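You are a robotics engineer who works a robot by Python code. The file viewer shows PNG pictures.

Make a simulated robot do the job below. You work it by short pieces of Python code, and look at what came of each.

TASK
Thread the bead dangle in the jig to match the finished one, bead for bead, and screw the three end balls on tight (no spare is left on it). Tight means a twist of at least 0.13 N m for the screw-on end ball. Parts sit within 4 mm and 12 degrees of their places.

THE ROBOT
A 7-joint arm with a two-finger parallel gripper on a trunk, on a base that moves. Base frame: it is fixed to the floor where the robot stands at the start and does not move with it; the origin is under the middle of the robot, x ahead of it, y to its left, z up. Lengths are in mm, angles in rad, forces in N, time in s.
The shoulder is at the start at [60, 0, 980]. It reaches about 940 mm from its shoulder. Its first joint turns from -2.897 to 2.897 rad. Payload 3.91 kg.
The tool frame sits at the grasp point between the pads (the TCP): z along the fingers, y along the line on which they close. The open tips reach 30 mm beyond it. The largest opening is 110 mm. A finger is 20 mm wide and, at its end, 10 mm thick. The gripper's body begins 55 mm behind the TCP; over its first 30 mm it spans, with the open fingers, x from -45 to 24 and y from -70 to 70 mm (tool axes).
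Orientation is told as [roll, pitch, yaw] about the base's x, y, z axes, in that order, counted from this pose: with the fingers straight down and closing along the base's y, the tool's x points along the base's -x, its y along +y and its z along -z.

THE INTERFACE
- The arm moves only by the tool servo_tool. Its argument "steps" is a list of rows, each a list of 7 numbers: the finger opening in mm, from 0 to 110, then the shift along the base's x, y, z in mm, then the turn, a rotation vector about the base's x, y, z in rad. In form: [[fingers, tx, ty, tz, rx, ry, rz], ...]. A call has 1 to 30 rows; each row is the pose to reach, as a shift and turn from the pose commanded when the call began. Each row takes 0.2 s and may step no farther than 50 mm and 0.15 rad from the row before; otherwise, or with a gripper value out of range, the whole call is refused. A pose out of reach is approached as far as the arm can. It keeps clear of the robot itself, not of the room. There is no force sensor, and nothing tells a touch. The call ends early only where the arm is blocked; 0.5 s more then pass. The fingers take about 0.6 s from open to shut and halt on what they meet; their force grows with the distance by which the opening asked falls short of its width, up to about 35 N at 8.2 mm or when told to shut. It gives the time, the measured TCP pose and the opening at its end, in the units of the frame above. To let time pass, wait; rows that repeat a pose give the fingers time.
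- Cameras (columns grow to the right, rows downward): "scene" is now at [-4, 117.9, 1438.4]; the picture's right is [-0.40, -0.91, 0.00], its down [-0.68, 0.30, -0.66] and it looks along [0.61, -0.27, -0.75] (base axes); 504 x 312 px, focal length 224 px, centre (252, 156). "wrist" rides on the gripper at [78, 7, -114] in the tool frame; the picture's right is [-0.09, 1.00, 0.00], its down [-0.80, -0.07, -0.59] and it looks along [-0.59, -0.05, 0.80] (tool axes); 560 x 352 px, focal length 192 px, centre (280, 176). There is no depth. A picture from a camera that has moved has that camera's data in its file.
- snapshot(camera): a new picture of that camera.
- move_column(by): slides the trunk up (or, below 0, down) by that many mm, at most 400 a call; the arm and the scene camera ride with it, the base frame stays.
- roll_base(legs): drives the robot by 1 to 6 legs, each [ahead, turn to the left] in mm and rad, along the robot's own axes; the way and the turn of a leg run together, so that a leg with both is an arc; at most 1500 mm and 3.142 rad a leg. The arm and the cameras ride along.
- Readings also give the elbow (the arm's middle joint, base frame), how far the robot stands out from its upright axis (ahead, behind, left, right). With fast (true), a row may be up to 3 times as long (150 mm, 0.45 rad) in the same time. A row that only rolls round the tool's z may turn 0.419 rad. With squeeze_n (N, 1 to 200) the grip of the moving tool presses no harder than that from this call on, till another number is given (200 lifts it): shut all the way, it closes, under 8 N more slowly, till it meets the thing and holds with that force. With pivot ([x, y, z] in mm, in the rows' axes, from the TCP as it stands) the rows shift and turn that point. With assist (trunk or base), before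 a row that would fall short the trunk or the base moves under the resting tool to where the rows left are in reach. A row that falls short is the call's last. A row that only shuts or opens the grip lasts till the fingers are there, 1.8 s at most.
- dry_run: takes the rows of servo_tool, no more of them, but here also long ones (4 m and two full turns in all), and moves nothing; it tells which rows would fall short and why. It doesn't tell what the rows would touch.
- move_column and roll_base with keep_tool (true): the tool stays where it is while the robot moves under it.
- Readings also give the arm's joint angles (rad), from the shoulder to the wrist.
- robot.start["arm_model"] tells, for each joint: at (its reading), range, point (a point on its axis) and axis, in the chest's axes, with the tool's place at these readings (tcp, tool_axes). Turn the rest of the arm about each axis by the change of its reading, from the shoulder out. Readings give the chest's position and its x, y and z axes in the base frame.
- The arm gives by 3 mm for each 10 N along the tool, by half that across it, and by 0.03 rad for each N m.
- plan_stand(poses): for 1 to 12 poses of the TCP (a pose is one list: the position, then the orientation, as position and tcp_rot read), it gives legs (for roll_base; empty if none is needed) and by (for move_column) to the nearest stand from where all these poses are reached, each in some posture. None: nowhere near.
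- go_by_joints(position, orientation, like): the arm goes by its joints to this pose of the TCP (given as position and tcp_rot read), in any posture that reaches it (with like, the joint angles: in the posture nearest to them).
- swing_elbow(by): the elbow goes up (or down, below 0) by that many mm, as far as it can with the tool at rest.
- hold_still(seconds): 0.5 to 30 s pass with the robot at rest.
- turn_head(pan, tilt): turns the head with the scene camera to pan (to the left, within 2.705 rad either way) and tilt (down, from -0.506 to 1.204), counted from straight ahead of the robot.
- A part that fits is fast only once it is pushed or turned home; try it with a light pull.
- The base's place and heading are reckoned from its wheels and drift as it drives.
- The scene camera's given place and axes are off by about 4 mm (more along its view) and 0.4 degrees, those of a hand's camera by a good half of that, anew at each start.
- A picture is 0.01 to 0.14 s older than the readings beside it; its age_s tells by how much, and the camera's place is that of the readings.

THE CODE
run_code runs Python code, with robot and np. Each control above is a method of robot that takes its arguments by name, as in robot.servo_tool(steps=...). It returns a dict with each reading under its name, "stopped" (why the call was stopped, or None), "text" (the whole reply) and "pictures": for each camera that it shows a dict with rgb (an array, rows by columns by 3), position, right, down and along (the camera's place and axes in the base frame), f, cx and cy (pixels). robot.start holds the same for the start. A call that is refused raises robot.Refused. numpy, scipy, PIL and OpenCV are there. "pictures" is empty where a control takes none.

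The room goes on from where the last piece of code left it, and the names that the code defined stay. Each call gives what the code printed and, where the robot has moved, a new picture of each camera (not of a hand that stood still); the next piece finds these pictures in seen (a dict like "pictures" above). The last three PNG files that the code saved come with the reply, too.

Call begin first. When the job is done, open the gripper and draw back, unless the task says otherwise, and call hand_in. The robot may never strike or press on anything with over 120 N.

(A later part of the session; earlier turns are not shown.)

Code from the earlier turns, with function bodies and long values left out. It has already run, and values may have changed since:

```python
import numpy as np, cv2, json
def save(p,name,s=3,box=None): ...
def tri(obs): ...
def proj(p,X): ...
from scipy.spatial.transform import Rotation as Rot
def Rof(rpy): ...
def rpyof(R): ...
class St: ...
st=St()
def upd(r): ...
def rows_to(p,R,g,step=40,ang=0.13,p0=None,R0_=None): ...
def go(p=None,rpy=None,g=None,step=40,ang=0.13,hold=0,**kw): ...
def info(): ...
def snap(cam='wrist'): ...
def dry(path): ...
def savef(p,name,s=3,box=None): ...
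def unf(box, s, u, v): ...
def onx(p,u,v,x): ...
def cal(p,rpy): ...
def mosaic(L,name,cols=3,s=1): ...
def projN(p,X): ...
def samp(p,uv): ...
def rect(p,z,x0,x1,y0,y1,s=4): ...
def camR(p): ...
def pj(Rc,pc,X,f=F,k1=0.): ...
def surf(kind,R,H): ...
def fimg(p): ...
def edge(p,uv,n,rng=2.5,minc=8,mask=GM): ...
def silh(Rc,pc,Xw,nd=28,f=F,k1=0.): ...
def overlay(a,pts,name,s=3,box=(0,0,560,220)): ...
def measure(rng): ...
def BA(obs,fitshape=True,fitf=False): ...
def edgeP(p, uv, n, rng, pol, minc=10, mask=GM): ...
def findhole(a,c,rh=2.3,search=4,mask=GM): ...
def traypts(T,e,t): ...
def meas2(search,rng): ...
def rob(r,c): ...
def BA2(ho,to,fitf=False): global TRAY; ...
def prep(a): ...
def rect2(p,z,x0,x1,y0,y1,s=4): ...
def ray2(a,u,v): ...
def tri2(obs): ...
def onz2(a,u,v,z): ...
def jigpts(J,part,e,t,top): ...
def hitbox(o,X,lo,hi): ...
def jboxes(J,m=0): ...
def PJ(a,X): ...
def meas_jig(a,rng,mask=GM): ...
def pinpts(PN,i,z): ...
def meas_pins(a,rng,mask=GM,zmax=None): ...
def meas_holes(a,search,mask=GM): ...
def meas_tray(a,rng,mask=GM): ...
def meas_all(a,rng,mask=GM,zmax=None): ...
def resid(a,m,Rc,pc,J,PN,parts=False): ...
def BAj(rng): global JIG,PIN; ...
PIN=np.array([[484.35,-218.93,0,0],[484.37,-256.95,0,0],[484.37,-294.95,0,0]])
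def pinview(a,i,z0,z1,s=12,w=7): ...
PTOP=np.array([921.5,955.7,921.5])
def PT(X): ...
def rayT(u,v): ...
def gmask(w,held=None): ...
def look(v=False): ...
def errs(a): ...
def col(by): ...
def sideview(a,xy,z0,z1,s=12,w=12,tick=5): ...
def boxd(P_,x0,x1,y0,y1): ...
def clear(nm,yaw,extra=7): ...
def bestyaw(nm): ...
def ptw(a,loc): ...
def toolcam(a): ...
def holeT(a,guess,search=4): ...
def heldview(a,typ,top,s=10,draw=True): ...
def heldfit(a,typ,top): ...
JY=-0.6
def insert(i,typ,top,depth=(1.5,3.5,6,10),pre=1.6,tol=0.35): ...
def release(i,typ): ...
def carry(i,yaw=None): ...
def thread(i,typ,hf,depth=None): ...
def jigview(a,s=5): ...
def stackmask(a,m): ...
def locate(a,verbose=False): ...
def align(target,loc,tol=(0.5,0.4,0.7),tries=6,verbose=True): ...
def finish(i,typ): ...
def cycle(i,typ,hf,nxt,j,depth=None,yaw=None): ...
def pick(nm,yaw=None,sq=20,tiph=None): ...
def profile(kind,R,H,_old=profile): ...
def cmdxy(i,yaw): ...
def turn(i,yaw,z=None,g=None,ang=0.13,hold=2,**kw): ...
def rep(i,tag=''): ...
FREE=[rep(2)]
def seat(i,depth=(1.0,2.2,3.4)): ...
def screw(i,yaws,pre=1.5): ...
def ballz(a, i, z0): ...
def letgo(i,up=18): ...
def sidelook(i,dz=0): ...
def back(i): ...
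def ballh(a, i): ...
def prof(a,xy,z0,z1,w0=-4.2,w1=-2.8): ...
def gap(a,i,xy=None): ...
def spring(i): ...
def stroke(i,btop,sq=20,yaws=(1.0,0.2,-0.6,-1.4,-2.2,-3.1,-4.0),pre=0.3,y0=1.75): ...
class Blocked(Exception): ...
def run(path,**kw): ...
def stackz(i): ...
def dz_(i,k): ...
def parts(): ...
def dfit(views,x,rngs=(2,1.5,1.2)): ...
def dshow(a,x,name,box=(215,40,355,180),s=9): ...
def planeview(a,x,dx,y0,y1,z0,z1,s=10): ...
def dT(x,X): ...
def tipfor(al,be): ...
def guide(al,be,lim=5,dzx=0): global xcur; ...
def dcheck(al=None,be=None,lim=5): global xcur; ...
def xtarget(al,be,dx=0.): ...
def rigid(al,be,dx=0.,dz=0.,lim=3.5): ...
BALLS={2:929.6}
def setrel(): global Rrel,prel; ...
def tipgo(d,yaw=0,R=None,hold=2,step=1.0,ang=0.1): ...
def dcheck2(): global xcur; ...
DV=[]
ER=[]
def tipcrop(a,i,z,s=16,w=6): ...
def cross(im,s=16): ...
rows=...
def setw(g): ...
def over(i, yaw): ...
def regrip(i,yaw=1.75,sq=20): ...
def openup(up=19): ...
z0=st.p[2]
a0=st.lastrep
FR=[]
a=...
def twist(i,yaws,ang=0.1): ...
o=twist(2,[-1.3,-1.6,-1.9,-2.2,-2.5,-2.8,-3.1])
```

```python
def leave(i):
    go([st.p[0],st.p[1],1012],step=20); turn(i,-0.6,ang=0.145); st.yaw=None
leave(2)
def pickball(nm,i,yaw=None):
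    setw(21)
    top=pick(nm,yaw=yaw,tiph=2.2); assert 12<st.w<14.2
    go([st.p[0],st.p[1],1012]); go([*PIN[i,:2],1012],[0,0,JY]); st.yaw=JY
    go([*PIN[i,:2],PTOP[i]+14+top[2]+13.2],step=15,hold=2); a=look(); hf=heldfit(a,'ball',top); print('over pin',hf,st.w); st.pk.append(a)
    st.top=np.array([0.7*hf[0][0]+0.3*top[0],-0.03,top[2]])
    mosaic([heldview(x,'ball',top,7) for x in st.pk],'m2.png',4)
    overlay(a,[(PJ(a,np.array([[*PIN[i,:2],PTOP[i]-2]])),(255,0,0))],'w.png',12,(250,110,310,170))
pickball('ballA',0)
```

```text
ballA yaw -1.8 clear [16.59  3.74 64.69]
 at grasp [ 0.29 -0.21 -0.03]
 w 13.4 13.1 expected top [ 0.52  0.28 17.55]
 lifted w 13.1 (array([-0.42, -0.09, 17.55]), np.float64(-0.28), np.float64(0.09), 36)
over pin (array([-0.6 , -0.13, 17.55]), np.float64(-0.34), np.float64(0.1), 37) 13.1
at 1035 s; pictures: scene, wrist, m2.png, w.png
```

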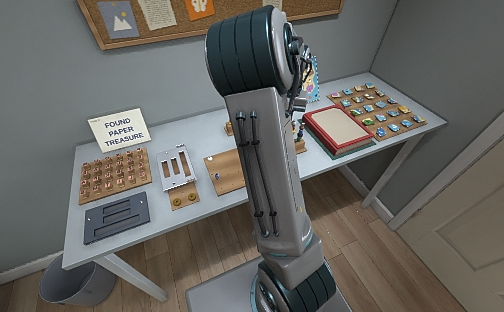

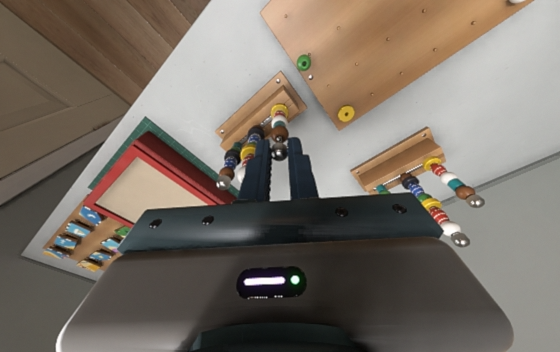

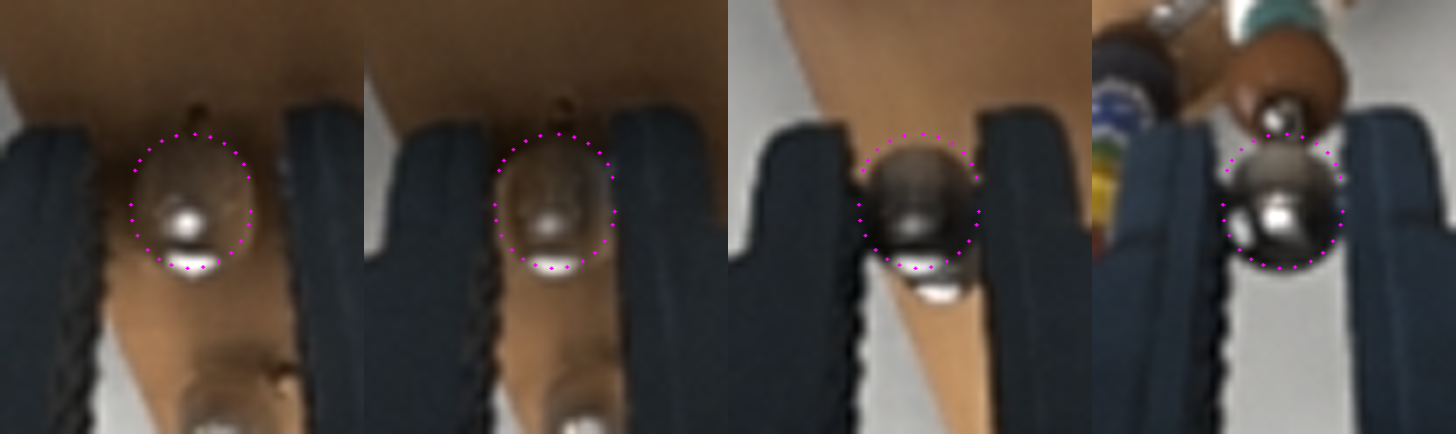

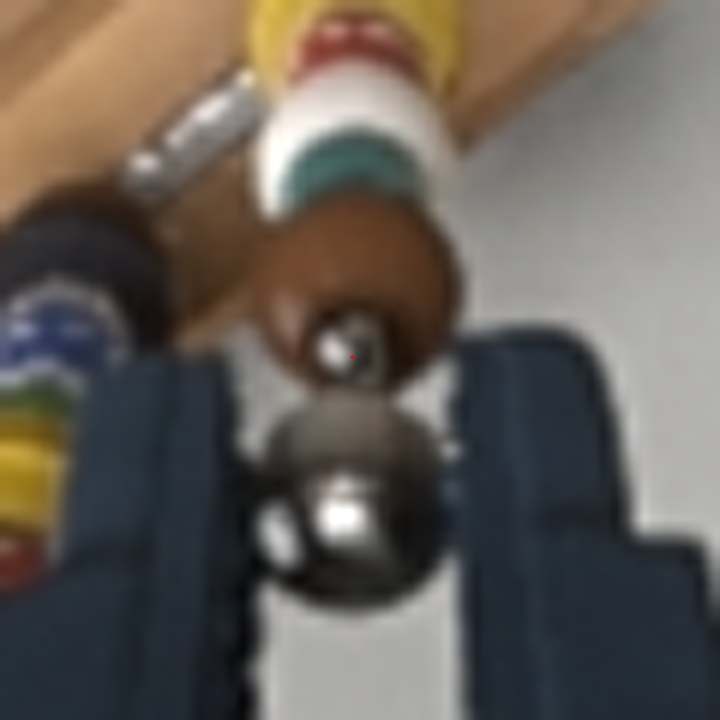

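```python
st.top[0]=-0.6
def seat(i,depth=(1.0,2.3)):
    bot=st.top+[0,0,13.2]
    a=look(); e=ptw(a,bot)-np.r_[PIN[i,:2],PTOP[i]+3]; assert np.linalg.norm(e[:2])<3; go(st.p-e*[0.6,0.6,1],step=5,hold=2)
    a,et=align(np.r_[PIN[i,:2],PTOP[i]+1.6],bot,tol=(.3,.3,0.8),tries=14,verbose=False); print('aligned',et,a['tries'],'bias',st.p[:2]-cmdxy(i,st.yaw)+st.bias)
    assert np.hypot(*et[:2])<0.7
    pics=[rep(i)]; st.dz0=0.5*(pics[0]['dz']+0.5)
    for d in depth:
        e=pics[-1]['lat']; corr=np.clip(0.5*e,-.5,.5) if np.linalg.norm(e)>0.5 else 0*e
        go([*(st.p[:2]-corr),PTOP[i]-d+bot[2]-st.dz0],hold=2); pics.append(rep(i,'d%.1f'%d))
    st.lastrep=pics[-1]; return pics
turn(0,1.75,ang=0.14)
pics=seat(0)
o=screw(0,[1.2,0.6,0.0,-0.6],pre=1.5)
mosaic([heldview(x,'ball',st.top,4) for x in pics+o],'m.png',7)
```

```text
aligned [ 0.33 -0.    0.69] 4 bias [-0.05 -1.14]
 yaw 1.75 cmdz 953.1 dz 0.08 balltop 935.61 lat [ 0.1  -0.35] rot [ 2.   2.8 -0.6] ball [-0.47 -0.04] w 13.1 J7 -2.344 [39, 0, 2, 20]
d1.0 yaw 1.75 cmdz 951.0 dz 0.06 balltop 933.47 lat [-0.13 -0.49] rot [1.1 2.2 0.2] ball [-0.49 -0.05] w 13.1 J7 -2.347 [42, 0, 2, 19]
d2.3 yaw 1.75 cmdz 949.7 dz 1.27 balltop 933.38 lat [-0.1  -0.39] rot [ 0.8  2.2 -0.7] ball [-0.48 -0.05] w 13.1 J7 -2.346 [41, 0, 2, 19]
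 yaw 1.20 cmdz 948.8 dz 2.03 balltop 933.32 lat [-0.32 -0.48] rot [ 1.8 -0.7  0.8] ball [-0.52 -0.05] w 13.1 J7 -1.852 [34, 0, 2, 16]
 yaw 0.60 cmdz 948.8 dz 2.25 balltop 933.46 lat [0.26 0.04] rot [-4.9  1.2 -4.8] ball [-0.6  -0.03] w 13.1 J7 -1.288 [22, 0, 4, 33]
 yaw 0.00 cmdz 948.9 dz 1.70 balltop 933.06 lat [ 0.33 -0.14] rot [-1.6 -1.2 -0.8] ball [-0.58  0.06] w 13.1 J7 -0.759 [32, 0, 8, 54]
 yaw -0.60 cmdz 948.5 dz 1.84 balltop 932.80 lat [ 0.43 -0.1 ] rot [ 0.1 -2.3 -4. ] ball [-0.5  -0.07] w 13.1 J7 -0.237 [32, 0, 4, 37]
at 1051 s; pictures: scene, wrist, m.png
```

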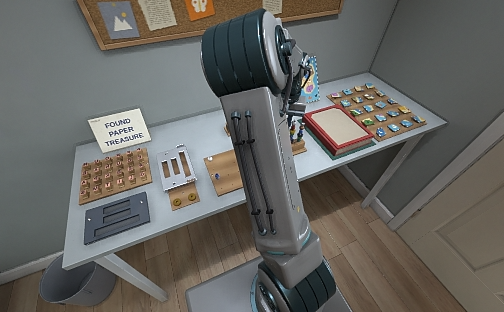

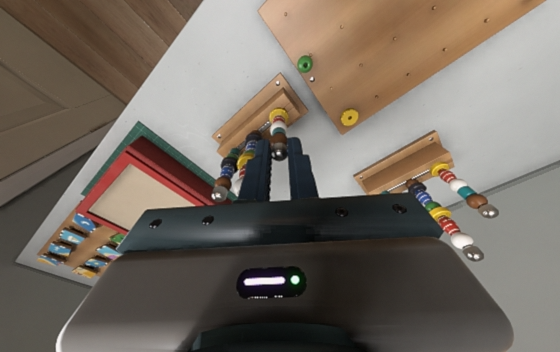

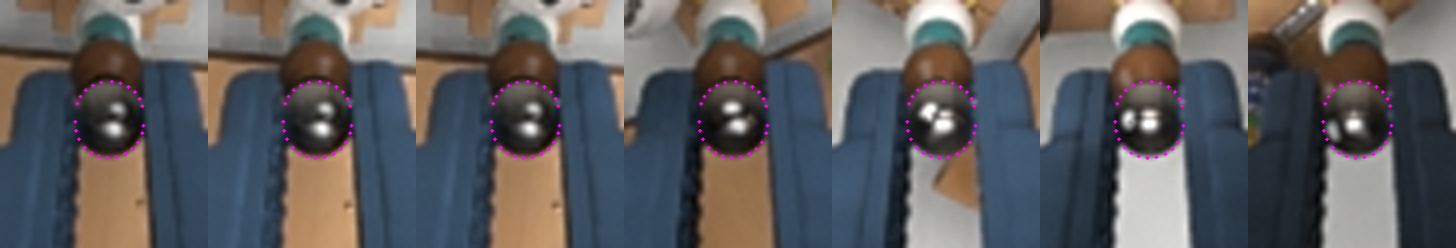

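```python
o=screw(0,[-1.2,-1.8,-2.4,-3.0,-3.4,-3.8],pre=1.0)
mosaic([heldview(x,'ball',st.top,4) for x in o],'m.png',7)
```

```text
yaw -1.20 cmdz 948.8 dz 1.97 balltop 933.17 lat [-0.1  -0.24] rot [-0.3  0.2 -2.3] ball [-0.48  0.06] w 13.1 J7 0.291 [31, 0, 4, 19]
 yaw -1.80 cmdz 949.1 dz 1.71 balltop 933.28 lat [ 0.22 -0.3 ] rot [ 1.9 -0.4 -3.1] ball [-0.5   0.02] w 13.1 J7 0.799 [24, 0, 4, 18]
 yaw -2.40 cmdz 949.2 dz 1.32 balltop 933.00 lat [ 0.17 -0.09] rot [-0.4 -1.3 -5.3] ball [-0.49  0.14] w 13.1 J7 1.311 [26, 0, 4, 30]
 yaw -3.00 cmdz 948.9 dz 1.26 balltop 932.66 lat [ 0.79 -0.06] rot [-0.8  0.5 -1.7] ball [-0.44 -0.07] w 13.1 J7 1.822 [26, 0, 8, 39]
 yaw -3.40 cmdz 948.6 dz 1.44 balltop 932.50 lat [-0.1  -0.14] rot [-1.7 -3.8  0.3] ball [-0.47 -0.09] w 13.0 J7 2.173 [21, 0, 8, 41]
 yaw -3.80 cmdz 948.4 dz 1.55 balltop 932.45 lat [-0.29 -0.18] rot [-3.1 -4.9 -0.1] ball [-0.51 -0.05] w 13.0 J7 2.524 [22, 0, 4, 21]
at 1059 s; pictures: scene, wrist, m.png
```

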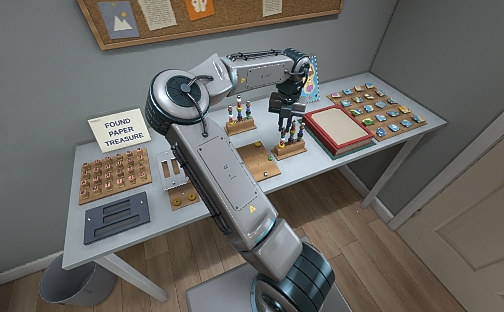

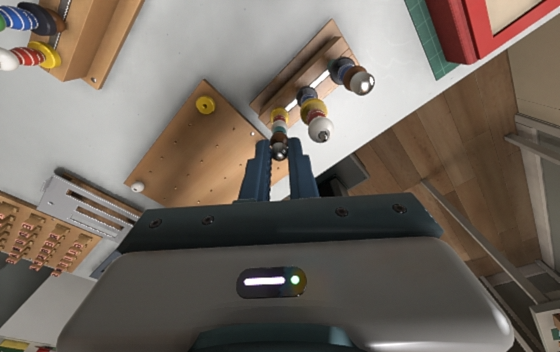

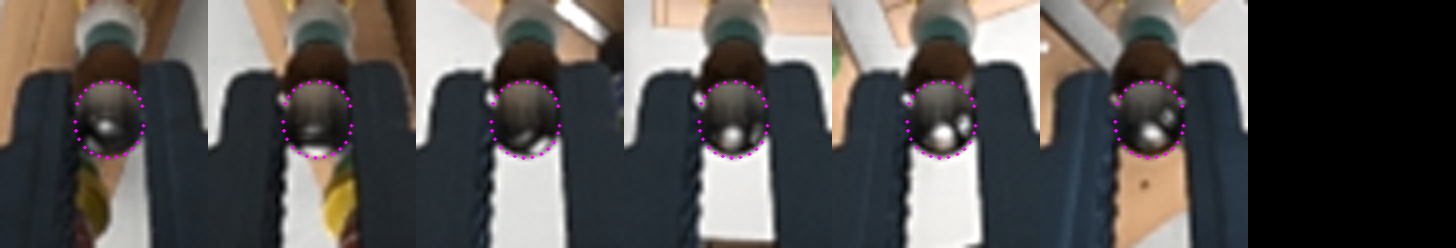

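```python
def letgo(i,up=19):
    a=st.lastrep; st.btop=a['balltop'][2]
    go([st.p[0],st.p[1],a['Vp'][2]-0.5],hold=1); openup(up)
def nstroke(i,sq=20,btop=None,pre=0.4):
    if btop is not None: st.btop=btop
    regrip(i,yaw=1.9,sq=sq)
    o=screw(i,[1.0,0.2,-0.6,-1.4,-2.2,-3.0,-3.75],pre=pre); print('lags',np.round([x['lag'] for x in o],1),'w',[x['w'] for x in o])
    letgo(i); return o
letgo(0); a=look(); save(heldview(a,'ball',st.top,7,False),'w.png',1)
o=nstroke(0); o=nstroke(0)
```

```text
regrip err [ 0.13 -0.42  0.05] 2
 ball in hand [-0.75 -0.09 18.88] (array([-0.43, -0.15, 18.88]), np.float64(-0.2), np.float64(0.08), 38)
gripped yaw 1.90 cmdz 950.9 dz 0.43 balltop 932.43 lat [-0.09 -0.02] rot [-2.3  2.1 -1.8] ball [-0.43 -0.14] w 13.0 J7 -2.494 [34, 0, 2, 17]
 yaw 1.00 cmdz 950.3 dz 1.32 balltop 932.75 lat [ 0.43 -0.29] rot [-1.2 -2.7 -6.6] ball [-0.54 -0.03] w 13.4 J7 -1.67 [29, 0, 2, 22]
 yaw 0.20 cmdz 950.6 dz 0.38 balltop 932.13 lat [-0.17 -0.26] rot [-2.1  4.8 -4. ] ball [-0.52  0.08] w 13.2 J7 -0.949 [32, 0, 6, 65]
 yaw -0.60 cmdz 950.0 dz 0.94 balltop 932.08 lat [ 1.14 -0.18] rot [-3.9  2.8 -3.8] ball [-0.43 -0.04] w 13.2 J7 -0.246 [31, 0, 4, 34]
 yaw -1.40 cmdz 950.0 dz 0.92 balltop 932.00 lat [ 0.46 -0.44] rot [-2.7  2.5 -3.2] ball [-0.44  0.03] w 13.2 J7 0.445 [27, 0, 4, 23]
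 yaw -2.20 cmdz 949.9 dz 1.06 balltop 932.06 lat [-0.09 -0.24] rot [ 2.6 -0.3 -3. ] ball [-0.46  0.18] w 13.2 J7 1.126 [29, 0, 4, 23]
 yaw -3.00 cmdz 949.9 dz 0.51 balltop 931.56 lat [-0.13  0.1 ] rot [ 0.9 -1.  -4.7] ball [-0.34 -0.02] w 13.2 J7 1.806 [27, 0, 8, 42]
 yaw -3.75 cmdz 949.4 dz 1.17 balltop 931.74 lat [-0.14 -0.17] rot [ 1.  -3.  -1.8] ball [-0.43  0.03] w 13.2 J7 2.466 [16, 0, 4, 24]
lags [-6.6 -4.  -3.8 -3.2 -3.  -4.7 -1.8] w [13.4, 13.2, 13.2, 13.2, 13.2, 13.2, 13.2]
regrip err [0.34 0.42 0.1 ] 7
 ball in hand [-0.39 -0.27 18.06] (array([-0.03, -0.1 , 18.06]), np.float64(-0.18), np.float64(0.07), 38)
gripped yaw 1.90 cmdz 949.6 dz 0.17 balltop 931.72 lat [-0.25 -0.08] rot [-1.4  1.1 -1.8] ball [-0.03 -0.08] w 13.5 J7 -2.499 [34, 0, 2, 17]
 yaw 1.00 cmdz 948.8 dz 1.43 balltop 932.16 lat [-0.64 -0.04] rot [ 0.4 -1.6 -7.1] ball [-0.09  0.04] w 13.5 J7 -1.679 [31, 0, 2, 22]
 yaw 0.20 cmdz 949.2 dz 0.52 balltop 931.67 lat [-0.31 -0.19] rot [ 0.7 -1.2  0.5] ball [-0.04 -0.  ] w 12.9 J7 -0.974 [28, 0, 6, 66]
 yaw -0.60 cmdz 948.7 dz 0.92 balltop 931.59 lat [ 0.83 -1.14] rot [ 4.3  1.1 -5.5] ball [ 0.01 -0.06] w 12.9 J7 -0.271 [31, 0, 4, 34]
 yaw -1.40 cmdz 948.7 dz 0.66 balltop 931.25 lat [ 0.24 -0.7 ] rot [ 1.7 -0.1 -2.5] ball [ 0.05 -0.05] w 12.9 J7 0.415 [26, 0, 4, 23]
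 yaw -2.20 cmdz 948.3 dz 0.83 balltop 931.08 lat [ 0.34 -1.12] rot [ 3.9 -2.8 -7.9] ball [-0.02  0.15] w 12.9 J7 1.1 [28, 0, 4, 23]
 yaw -3.00 cmdz 948.1 dz 1.08 balltop 931.16 lat [ 0.42 -0.72] rot [ 1.  -1.8 -3.2] ball [ 0.06 -0.07] w 12.9 J7 1.791 [24, 0, 8, 39]
 yaw -3.75 cmdz 948.2 dz 1.00 balltop 931.16 lat [ 0.1 -0.3] rot [-6.2 -2.7 -1.2] ball [-0.01  0.03] w 12.9 J7 2.454 [17, 0, 4, 22]
lags [-7.1  0.5 -5.5 -2.5 -7.9 -3.2 -1.2] w [13.5, 12.9, 12.9, 12.9, 12.9, 12.9, 12.9]
at 1128 s; pictures: scene, wrist, w.png
```

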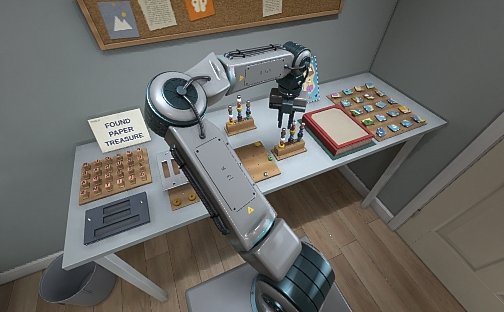

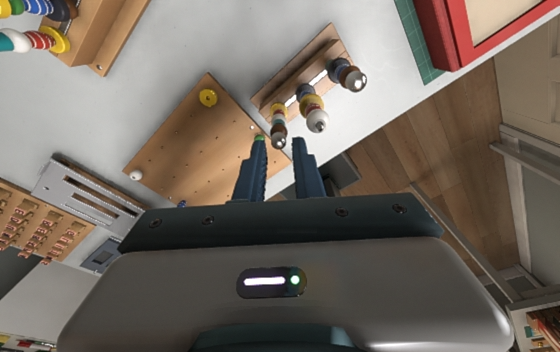

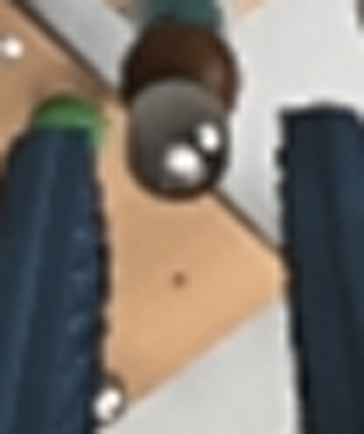

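```python
o=nstroke(0,btop=930.8); o=nstroke(0,btop=930.1)
```

```text
regrip err [-0.72  0.22 -0.27] 7
 ball in hand [ 0.67  0.03 18.48] (array([ 0.7 , -0.12, 18.48]), np.float64(-0.16), np.float64(0.08), 38)
gripped yaw 1.90 cmdz 948.6 dz 0.62 balltop 930.79 lat [0.03 0.01] rot [-3.8  4.1 -6.5] ball [ 0.71 -0.12] w 13.2 J7 -2.512 [33, 0, 2, 17]
 yaw 1.00 cmdz 948.3 dz 1.52 balltop 931.31 lat [0.99 0.02] rot [ 2.2  0.1 -6.2] ball [ 0.69 -0.05] w 13.2 J7 -1.698 [30, 0, 2, 22]
 yaw 0.20 cmdz 948.8 dz 0.26 balltop 930.57 lat [ 0.35 -0.55] rot [-1.1 -1.5 -4.5] ball [ 0.71 -0.09] w 13.2 J7 -0.972 [32, 0, 6, 65]
 yaw -0.60 cmdz 948.0 dz 0.68 balltop 930.25 lat [-0.03 -0.72] rot [ 3.1  1.2 -2.3] ball [ 0.7  -0.09] w 13.2 J7 -0.279 [32, 0, 4, 32]
 yaw -1.40 cmdz 947.7 dz 1.36 balltop 930.61 lat [ 0.14 -0.37] rot [ 0.5  0.1 -8.8] ball [0.79 0.06] w 13.2 J7 0.41 [27, 0, 4, 20]
 yaw -2.20 cmdz 948.1 dz 0.81 balltop 930.42 lat [0.3  0.12] rot [ 2.3  2.  -5.3] ball [0.73 0.04] w 13.2 J7 1.084 [29, 0, 4, 25]
 yaw -3.00 cmdz 947.9 dz 0.95 balltop 930.38 lat [-0.03 -0.89] rot [-0.7  2.1 -3.9] ball [ 0.8  -0.13] w 13.2 J7 1.78 [26, 0, 8, 36]
 yaw -3.75 cmdz 947.9 dz 0.58 balltop 929.96 lat [ 0.68 -0.3 ] rot [-2.  -2.2 -6.1] ball [ 0.69 -0.02] w 13.2 J7 2.45 [18, 0, 4, 21]
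lags [-6.2 -4.5 -2.3 -8.8 -5.3 -3.9 -6.1] w [13.2, 13.2, 13.2, 13.2, 13.2, 13.2, 13.2]
regrip err [0.41 0.37 0.  ] 7
 ball in hand [-0.14 -0.25 18.68] (array([-0.48, -0.13, 18.68]), np.float64(-0.13), np.float64(0.07), 38)
gripped yaw 1.90 cmdz 947.3 dz 1.43 balltop 930.10 lat [-0.23 -0.09] rot [-2.4  4.1 -3.9] ball [-0.49 -0.13] w 13.0 J7 -2.515 [35, 0, 2, 17]
 yaw 1.00 cmdz 947.8 dz 0.55 balltop 929.64 lat [-0.26 -0.11] rot [ 1.5  1.2 -4.1] ball [-0.5  -0.03] w 13.0 J7 -1.7 [31, 0, 2, 22]
 yaw 0.20 cmdz 947.3 dz 0.93 balltop 929.57 lat [-0.39 -0.21] rot [ 1.7  0.5 -3.7] ball [-0.49 -0.1 ] w 13.0 J7 -0.986 [27, 0, 6, 66]
 yaw -0.60 cmdz 947.3 dz 1.00 balltop 929.57 lat [ 1.19 -0.5 ] rot [ 2.4  2.4 -2.3] ball [-0.01 -0.07] w 13.1 J7 -0.291 [32, 0, 4, 38]
 yaw -1.40 cmdz 947.3 dz 0.78 balltop 929.35 lat [ 0.05 -0.97] rot [ 3.2 -1.9 -0.4] ball [ 0.22 -0.01] w 13.1 J7 0.387 [26, 0, 4, 24]
 yaw -2.20 cmdz 947.0 dz 1.22 balltop 929.57 lat [ 0.65 -0.98] rot [ 2.1 -0.5 -3.9] ball [0.12 0.05] w 13.1 J7 1.063 [27, 0, 4, 20]
 yaw -3.00 cmdz 947.2 dz 0.62 balltop 929.19 lat [ 0.5  -0.04] rot [ 1.2 -2.2  1.3] ball [-1.03 -0.1 ] w 13.0 J7 1.761 [26, 0, 8, 38]
 yaw -3.75 cmdz 946.9 dz 0.72 balltop 928.91 lat [ 0.35 -0.11] rot [-0.7 -2.8 -0.7] ball [-0.85 -0.01] w 13.0 J7 2.431 [19, 0, 4, 20]
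lags [-4.1 -3.7 -2.3 -0.4 -3.9  1.3 -0.7] w [13.0, 13.0, 13.1, 13.1, 13.1, 13.0, 13.0]
at 1197 s; pictures: scene, wrist
```

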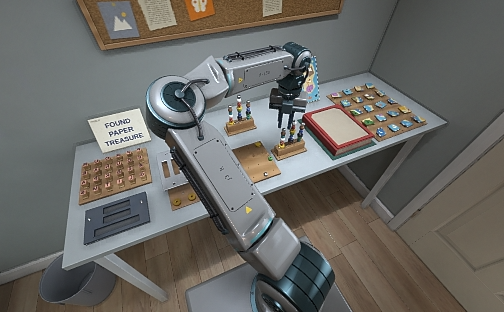

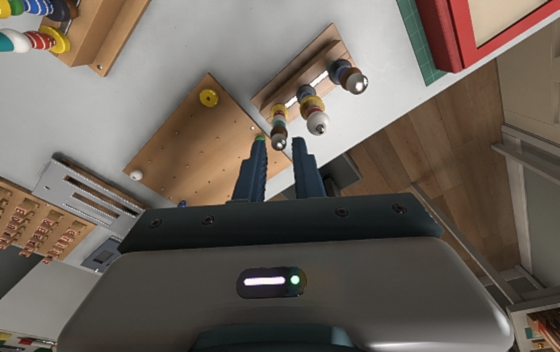

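```python
def final(i,btop,y0=0.4):
    st.btop=btop; regrip(i,yaw=y0,sq=200)
    o=twist(i,[y0-0.3*k for k in range(1,9)]); print('w',[x['w'] for x in o])
    openup(); return o
o=final(0,929.4)
mosaic([heldview(x,'ball',st.top,4) for x in o],'m.png',8)
```

```text
regrip err [-0.9   0.22  0.62] 7
 ball in hand [ 1.11 -0.14 17.51] (array([ 0.27,  0.01, 17.51]), np.float64(-0.14), np.float64(0.07), 37)
gripped yaw 0.40 cmdz 946.5 dz 0.43 balltop 929.40 lat [-0.06  0.13] rot [-0.3  1.7 -0.6] ball [0.27 0.01] w 12.8 J7 -1.168 [27, 0, 4, 49]
 yaw 0.10 cmdz 946.5 dz 0.48 balltop 929.45 lat [0.08 0.02] rot [1.4 1.3 4. ] ball [ 0.48 -0.09] w 13.0 J7 -0.902 [32, 0, 8, 66]
 yaw -0.20 cmdz 946.5 dz 0.57 balltop 929.54 lat [ 0.86 -0.01] rot [ 3.3 -0.4  2.4] ball [ 1.   -0.11] w 13.0 J7 -0.651 [32, 0, 6, 38]
 yaw -0.50 cmdz 946.5 dz 0.40 balltop 929.37 lat [ 1.09 -0.36] rot [ 1.3  1.2 -1.9] ball [ 1.45 -0.15] w 12.7 J7 -0.379 [32, 0, 6, 40]
 yaw -0.80 cmdz 946.5 dz 0.77 balltop 929.74 lat [-0.1  -0.13] rot [ 0.5 -2.1  2.6] ball [ 0.8  -0.09] w 12.6 J7 -0.133 [35, 0, 4, 28]
 yaw -1.10 cmdz 946.5 dz 0.80 balltop 929.77 lat [ 0.   -0.53] rot [ 3.8 -0.9 -3.1] ball [ 0.98 -0.12] w 12.9 J7 0.131 [34, 0, 4, 24]
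 yaw -1.40 cmdz 946.5 dz 0.23 balltop 929.21 lat [-0.24 -0.98] rot [ 3.7 -2.9  0.3] ball [1.61 0.02] w 12.6 J7 0.372 [26, 0, 4, 24]
 yaw -1.70 cmdz 946.5 dz 0.15 balltop 929.13 lat [ 1.15 -0.54] rot [ 2.9  1.  -0.7] ball [2.1  0.01] w 12.7 J7 0.637 [24, 0, 4, 20]
 yaw -2.00 cmdz 946.5 dz 0.90 balltop 929.87 lat [ 0.78 -1.61] rot [ 2.1  1.6 -4.6] ball [ 1.61 -0.02] w 12.6 J7 0.89 [30, 0, 4, 19]
lags [ 4.   2.4 -1.9  2.6 -3.1  0.3 -0.7 -4.6]
w [13.0, 13.0, 12.7, 12.6, 12.9, 12.6, 12.7, 12.6]
at 1225 s; pictures: scene, wrist, m.png
```

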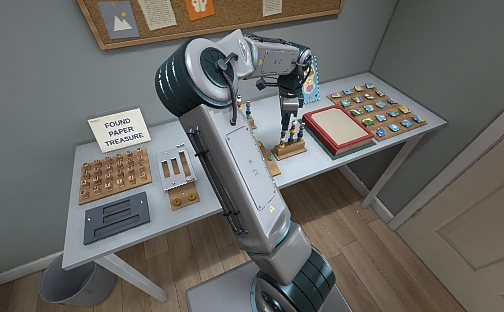

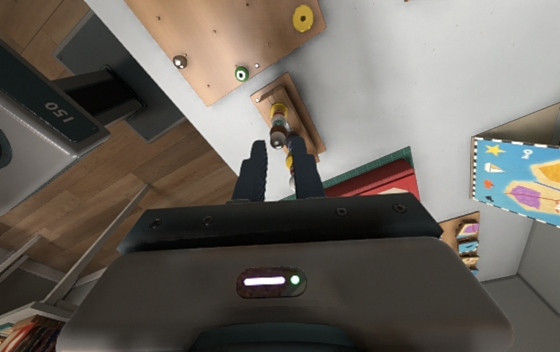

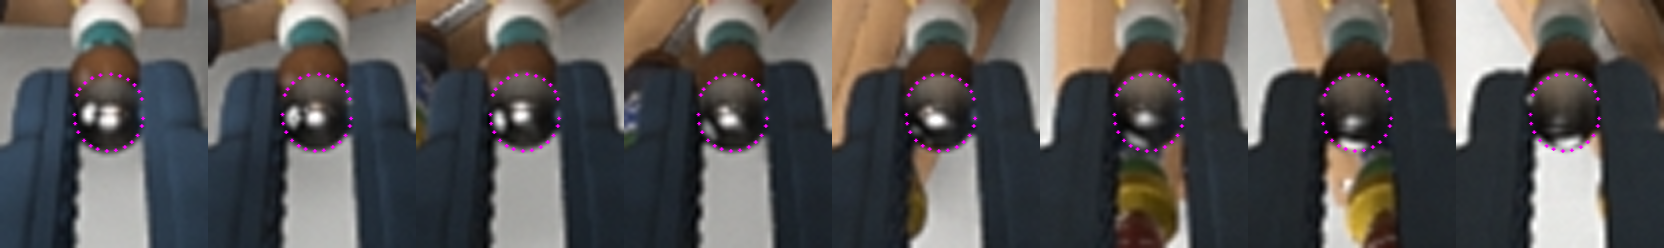

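```python
leave(0); BALLS[0]=929.6
print(clear('ballB',0.1),clear('ballB',0.25))
pickball('ballB',1,yaw=0.15)
```

```text
[43.37  3.55 30.78] [42.03  4.95 33.49]
ballB yaw 0.15 clear [42.84  4.01 31.01]
 at grasp [ 1.04  0.31 -0.18]
 w 13.9 13.5 expected top [-0.87 -0.54 17.68]
 lifted w 13.5 (array([-0.93, -0.07, 17.68]), np.float64(-0.38), np.float64(0.13), 37)
over pin (array([-1.17, -0.05, 17.68]), np.float64(-0.28), np.float64(0.07), 38) 13.5
at 1245 s; pictures: scene, wrist, m2.png, w.png
```

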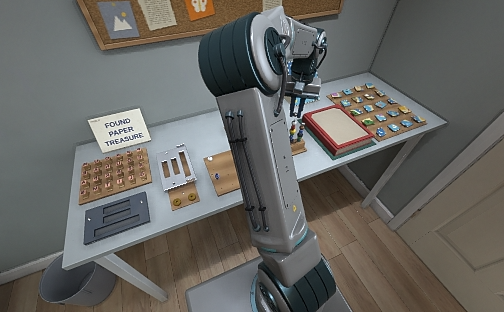

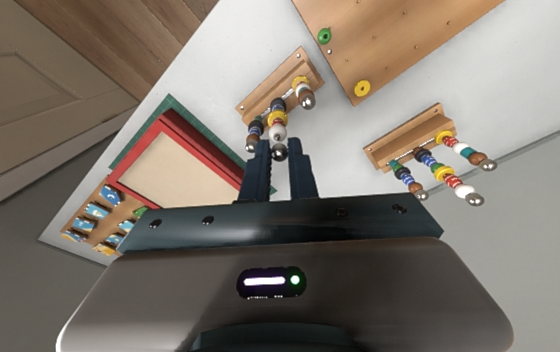

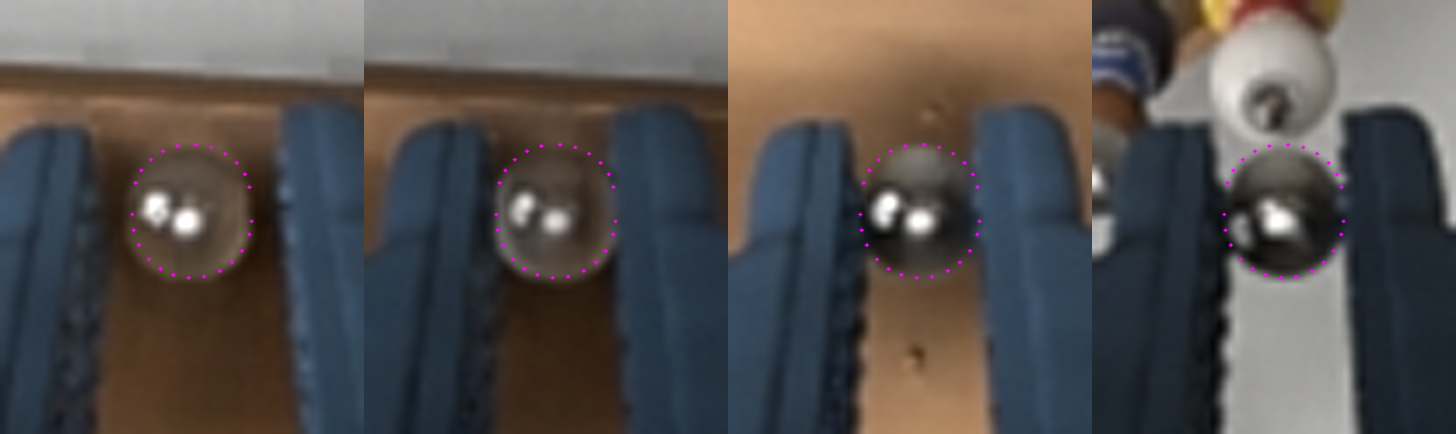

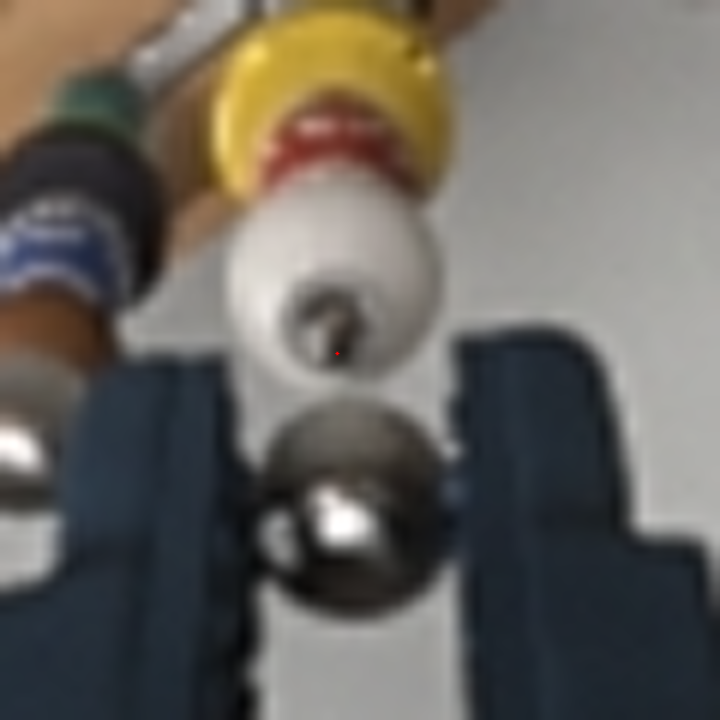

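```python
W=[st.pk[-1]]
for y in (-1.2,-0.1,0.5,1.1,1.75):
    turn(1,y,ang=0.14); W.append(look())
x,m,n=dfit(W,np.zeros(6),(3,2,1.3)); print(np.degrees(x[:3]),x[3:],m,n); print(dT(x,np.c_[PIN[:,:2]-[0.15,0],PTOP]))
mosaic([cross(tipcrop(a,1,PTOP[1]-2.0)) for a in W],'m.png',6,1.3)
```

```text
[-0.28 -0.21 -0.29] [ 0.35 -0.57  0.3 ] 0.2338617962908013 1385
[[ 484.58 -219.11  921.62]
 [ 484.29 -256.96  956.  ]
 [ 484.22 -295.13  921.99]]
at 1253 s; pictures: scene, wrist, m.png
```

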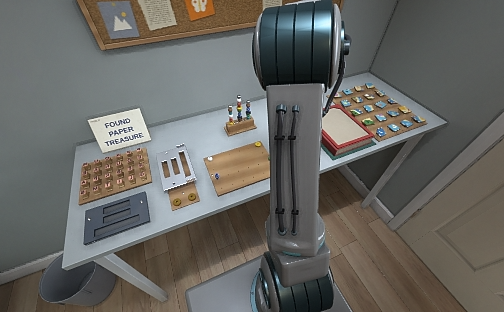

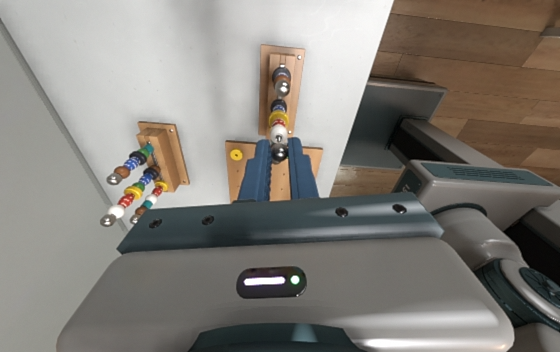

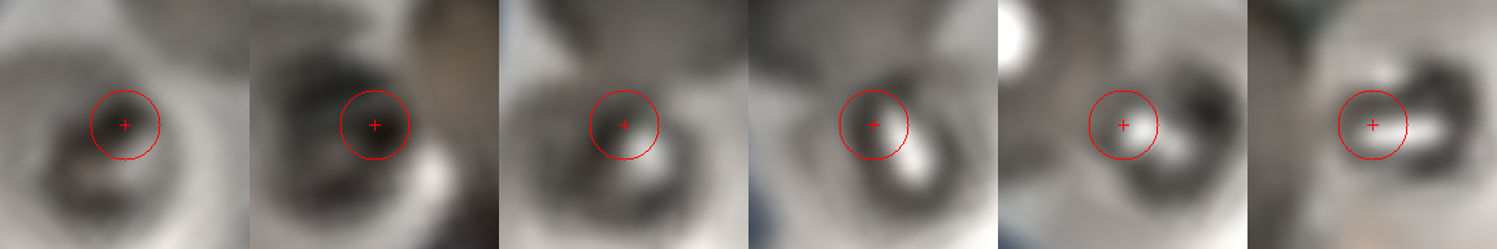

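```python
PIN[1,:2]=[484.3,-257.05]; st.top[0]=-1.1
pics=seat(1)
o=screw(1,[1.2,0.6,0.0,-0.6],pre=1.5); o+=screw(1,[-1.2,-1.8,-2.4,-3.0,-3.4,-3.8],pre=1.0)
mosaic([heldview(x,'ball',st.top,4) for x in pics+o],'m.png',7)
```

```text
aligned [0.54 0.07 0.4 ] 13 bias [ 0.23 -0.13]
 yaw 1.75 cmdz 988.2 dz -0.40 balltop 970.10 lat [ 0.01 -0.5 ] rot [-2.5 -0.6 -3.1] ball [-0.33 -0.18] w 13.5 J7 -2.478 [41, 0, 2, 15]
d1.0 yaw 1.75 cmdz 985.5 dz -0.38 balltop 967.47 lat [ 0.29 -0.45] rot [-1.3 -0.1 -3.6] ball [-0.7  -0.41] w 13.5 J7 -2.48 [41, 0, 2, 14]
d2.3 yaw 1.75 cmdz 984.2 dz 0.96 balltop 967.51 lat [ 0.26 -0.46] rot [-1.4 -0.3 -3.6] ball [-0.77 -0.46] w 13.5 J7 -2.48 [41, 0, 2, 14]
 yaw 1.20 cmdz 983.1 dz 2.63 balltop 968.04 lat [ 0.77 -0.58] rot [-0.7 -4.  -0.6] ball [-0.97  0.08] w 13.5 J7 -1.97 [38, 0, 0, 16]
 yaw 0.60 cmdz 983.6 dz 1.91 balltop 967.85 lat [-0.15 -0.3 ] rot [ 0.5  0.9 -2.5] ball [-1.09  0.07] w 13.5 J7 -1.429 [38, 0, 4, 38]
 yaw 0.00 cmdz 983.4 dz 2.12 balltop 967.87 lat [-0.03 -0.09] rot [-2.9 -1.4 -3.7] ball [-1.08  0.17] w 13.5 J7 -0.895 [22, 0, 8, 53]
 yaw -0.60 cmdz 983.5 dz 1.56 balltop 967.33 lat [-0.08  0.69] rot [-1.6  2.4 -7.5] ball [-1.16  0.14] w 13.5 J7 -0.365 [36, 0, 4, 19]
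 yaw -1.20 cmdz 983.4 dz 2.06 balltop 967.79 lat [ 0.13 -0.23] rot [ 2.9  0.9 -0.2] ball [-0.54  0.63] w 13.5 J7 0.147 [41, 0, 4, 5]
 yaw -1.80 cmdz 983.9 dz 1.40 balltop 967.59 lat [-0.13 -0.24] rot [ 1.5 -1.2 -7.3] ball [-0.81 -0.13] w 13.5 J7 0.67 [35, 0, 2, 4]
 yaw -2.40 cmdz 983.7 dz 1.61 balltop 967.59 lat [-0.29 -0.29] rot [ 1.6 -3.8 -4.1] ball [-1.2   0.37] w 13.5 J7 1.185 [30, 0, 2, 21]
 yaw -3.00 cmdz 983.7 dz 0.90 balltop 966.89 lat [ 0.38 -0.38] rot [ 3.1 -0.5 -1.6] ball [-1.11 -0.09] w 13.5 J7 1.717 [21, 0, 6, 42]
 yaw -3.40 cmdz 983.0 dz 1.82 balltop 967.11 lat [-0.12  0.04] rot [-0.6 -3.4  0.4] ball [-1.17 -0.04] w 13.5 J7 2.073 [29, 0, 8, 52]
 yaw -3.80 cmdz 983.2 dz 1.66 balltop 967.17 lat [ 0.3  -0.59] rot [ 1.5 -3.7 -3.6] ball [-1.16  0.05] w 13.5 J7 2.443 [35, 0, 4, 18]
at 1279 s; pictures: scene, wrist, m.png
```

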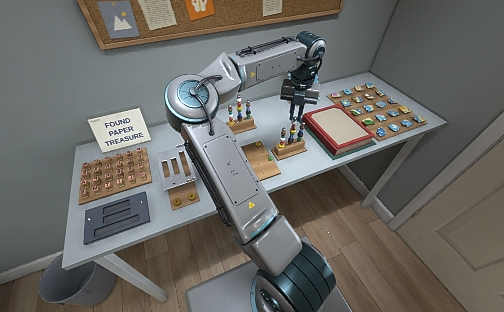

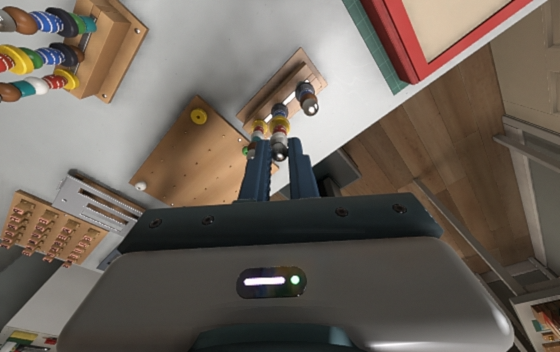

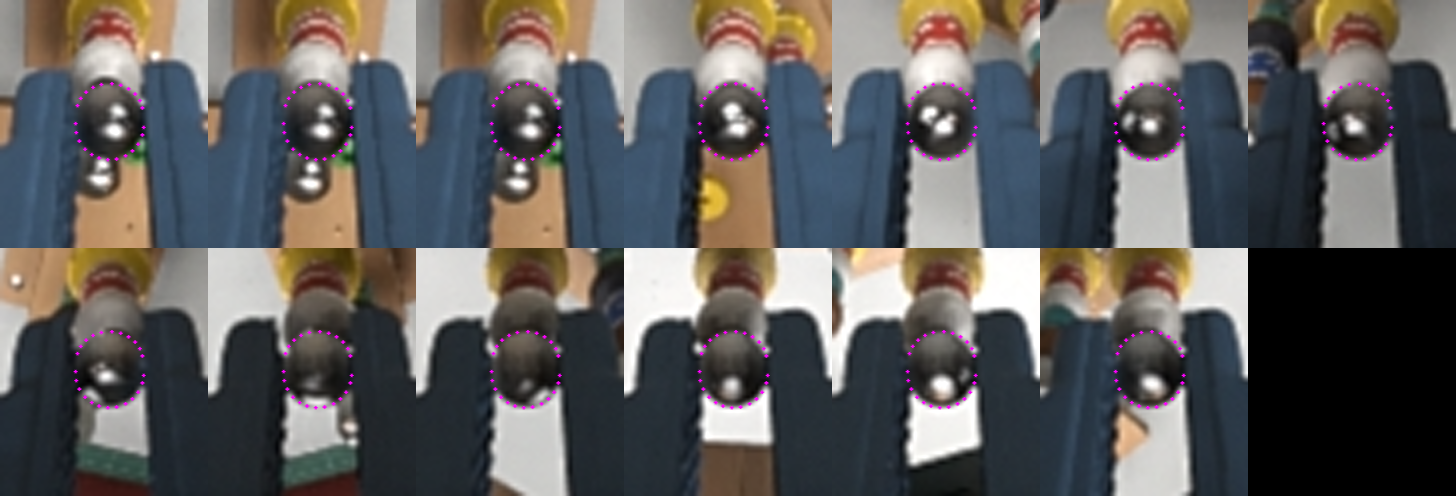

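```python
zv=st.lastrep['Vp'][2]; PIN_keep=PIN.copy()
def dq(tag):
    a=look(); x,m,n=dfit([a],np.zeros(6),(3,2,1.3)); print(tag,'tool z',round(a['Vp'][2],2),'dangle',np.degrees(x[:3]),x[3:],round(m,2),n); return a
go([st.p[0],st.p[1],zv-0.3],hold=2); a1=dq('neutral')
go(st.p+[0,0,2.8],step=1,hold=2); a2=dq('lifted')
go(st.p-[0,0,3.3],step=1,hold=2); a3=dq('down'); st.lastrep=rep(1)
mosaic([overlay(x,[],None,6,(240,80,325,170)) for x in (a1,a2,a3)],'m.png',3)
```

```text
neutral tool z 985.06 dangle [-0.04 -0.12 -0.24] [ 0.79 -0.97  1.99] 0.23 220
lifted tool z 987.18 dangle [ 0.33  0.01 -0.44] [ 0.32 -0.59  3.15] 0.24 216
down tool z 984.98 dangle [ 0.23  0.06 -0.53] [ 0.4  -0.61  0.63] 0.24 222
 yaw -3.80 cmdz 984.0 dz 0.95 balltop 967.32 lat [ 0.79 -0.91] rot [ 0.8 -2.8 -1.7] ball [-1.2   0.04] w 13.5 J7 2.443 [36, 0, 4, 18]
at 1282 s; pictures: scene, wrist, m.png
```

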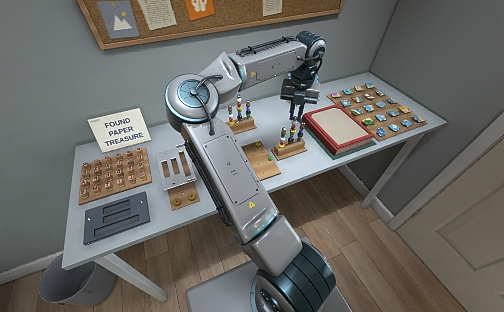

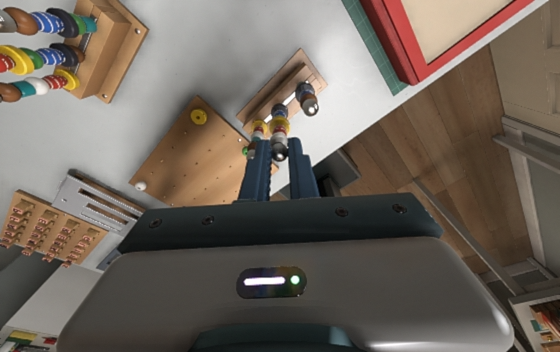

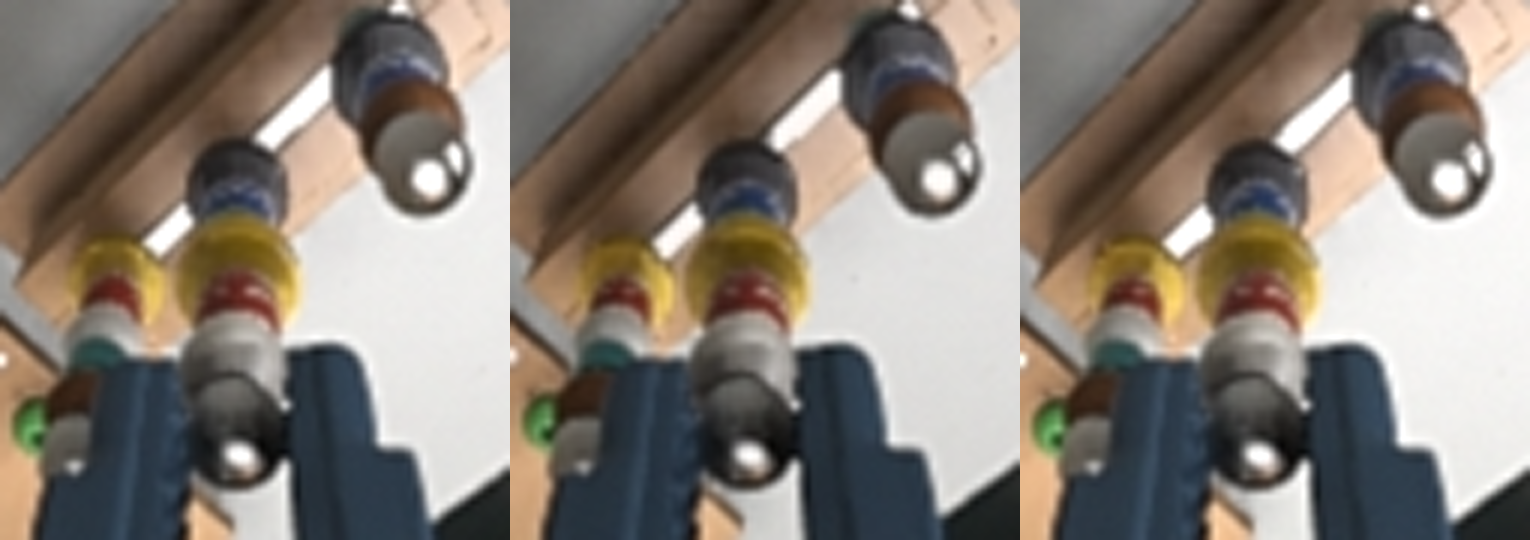

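```python
letgo(1)
o=nstroke(1,btop=966.7); o=nstroke(1,btop=965.9)
```

```text
regrip err [0.45 0.31 0.61] 4
 ball in hand [-0.47 -0.03 17.62] (array([-0.87, -0.31, 17.62]), np.float64(0.32), np.float64(0.3), 34)
gripped yaw 1.90 cmdz 983.3 dz 0.99 balltop 966.71 lat [-0.03 -0.01] rot [-1.   2.1 -6.1] ball [-0.86 -0.3 ] w 13.1 J7 -2.609 [41, 0, 2, 14]
 yaw 1.00 cmdz 983.3 dz 0.95 balltop 966.66 lat [ 0.32 -0.61] rot [ 1.9  0.1 -1.3] ball [-1.27 -0.12] w 13.1 J7 -1.792 [37, 0, 2, 22]
 yaw 0.20 cmdz 983.3 dz 0.61 balltop 966.27 lat [0.84 0.15] rot [ 0.3  2.4 -4.1] ball [-1.24  0.14] w 13.1 J7 -1.073 [22, 0, 8, 69]
 yaw -0.60 cmdz 982.9 dz 1.26 balltop 966.53 lat [-0.45  0.43] rot [-0.8  0.8 -6.3] ball [-1.25  0.08] w 13.1 J7 -0.365 [36, 0, 4, 19]
 yaw -1.40 cmdz 983.2 dz 0.98 balltop 966.51 lat [ 0.13 -0.21] rot [ 1.9  0.2 -1. ] ball [0.02 1.64] w 13.1 J7 0.307 [41, 0, 4, 3]
 yaw -2.20 cmdz 983.1 dz 0.83 balltop 966.34 lat [-0.14 -0.64] rot [-0.8 -1.3 -1.5] ball [-1.23  0.05] w 13.1 J7 1.004 [30, 0, 2, 14]
 yaw -3.00 cmdz 983.0 dz 0.37 balltop 965.71 lat [ 0.5  -0.39] rot [ 1.6  0.7 -3.2] ball [-1.2  -0.12] w 13.1 J7 1.712 [21, 0, 8, 39]
 yaw -3.75 cmdz 982.3 dz 0.54 balltop 965.25 lat [ 0.33 -0.05] rot [ 0.6 -0.7 -5.1] ball [-1.31 -0.04] w 13.1 J7 2.391 [36, 0, 4, 22]
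lags [-1.3 -4.1 -6.3 -1.  -1.5 -3.2 -5.1] w [13.1, 13.1, 13.1, 13.1, 13.1, 13.1, 13.1]
regrip err [ 0.11 -0.24 -0.38] 1
 ball in hand [-0.35  0.28 18.24] (array([-0.62, -0.18, 18.24]), np.float64(-0.02), np.float64(0.18), 34)
gripped yaw 1.90 cmdz 983.3 dz 0.79 balltop 965.89 lat [0.27 0.09] rot [-1.3  3.6 -5. ] ball [-0.62 -0.18] w 13.1 J7 -2.609 [41, 0, 2, 14]
 yaw 1.00 cmdz 983.1 dz 1.06 balltop 965.96 lat [-0.72 -0.08] rot [ 2.3 -1.3 -9.1] ball [-0.83 -0.03] w 13.1 J7 -1.787 [35, 0, 2, 22]
 yaw 0.20 cmdz 983.2 dz 1.25 balltop 966.21 lat [0.22 0.54] rot [ 0.2  0.5 -2. ] ball [-0.83  0.1 ] w 13.1 J7 -1.075 [22, 0, 8, 67]
 yaw -0.60 cmdz 983.4 dz 1.26 balltop 966.47 lat [ 0.19 -0.57] rot [ 0.6 -0.7 -3.5] ball [-0.71  0.13] w 13.1 J7 -0.377 [35, 0, 4, 19]
 yaw -1.40 cmdz 983.7 dz 0.75 balltop 966.21 lat [0.81 0.12] rot [-1.3  2.1 -6.3] ball [-0.82  0.12] w 13.1 J7 0.309 [37, 0, 4, 3]
 yaw -2.20 cmdz 983.4 dz 0.96 balltop 966.18 lat [ 0.18 -0.61] rot [ 2.3 -0.5 -8.3] ball [-0.82  0.21] w 13.1 J7 1.005 [32, 0, 2, 14]
 yaw -3.00 cmdz 983.4 dz 0.27 balltop 965.45 lat [ 0.01 -0.33] rot [ 0.6 -3.5 -7.3] ball [-0.74 -0.05] w 13.1 J7 1.709 [20, 0, 8, 42]
 yaw -3.75 cmdz 982.7 dz 1.01 balltop 965.46 lat [-0.11 -0.04] rot [ 1.9  0.5 -6.2] ball [-0.8   0.01] w 13.1 J7 2.389 [35, 0, 4, 13]
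lags [-9.1 -2.  -3.5 -6.3 -8.3 -7.3 -6.2] w [13.1, 13.1, 13.1, 13.1, 13.1, 13.1, 13.1]
at 1348 s; pictures: scene, wrist
```

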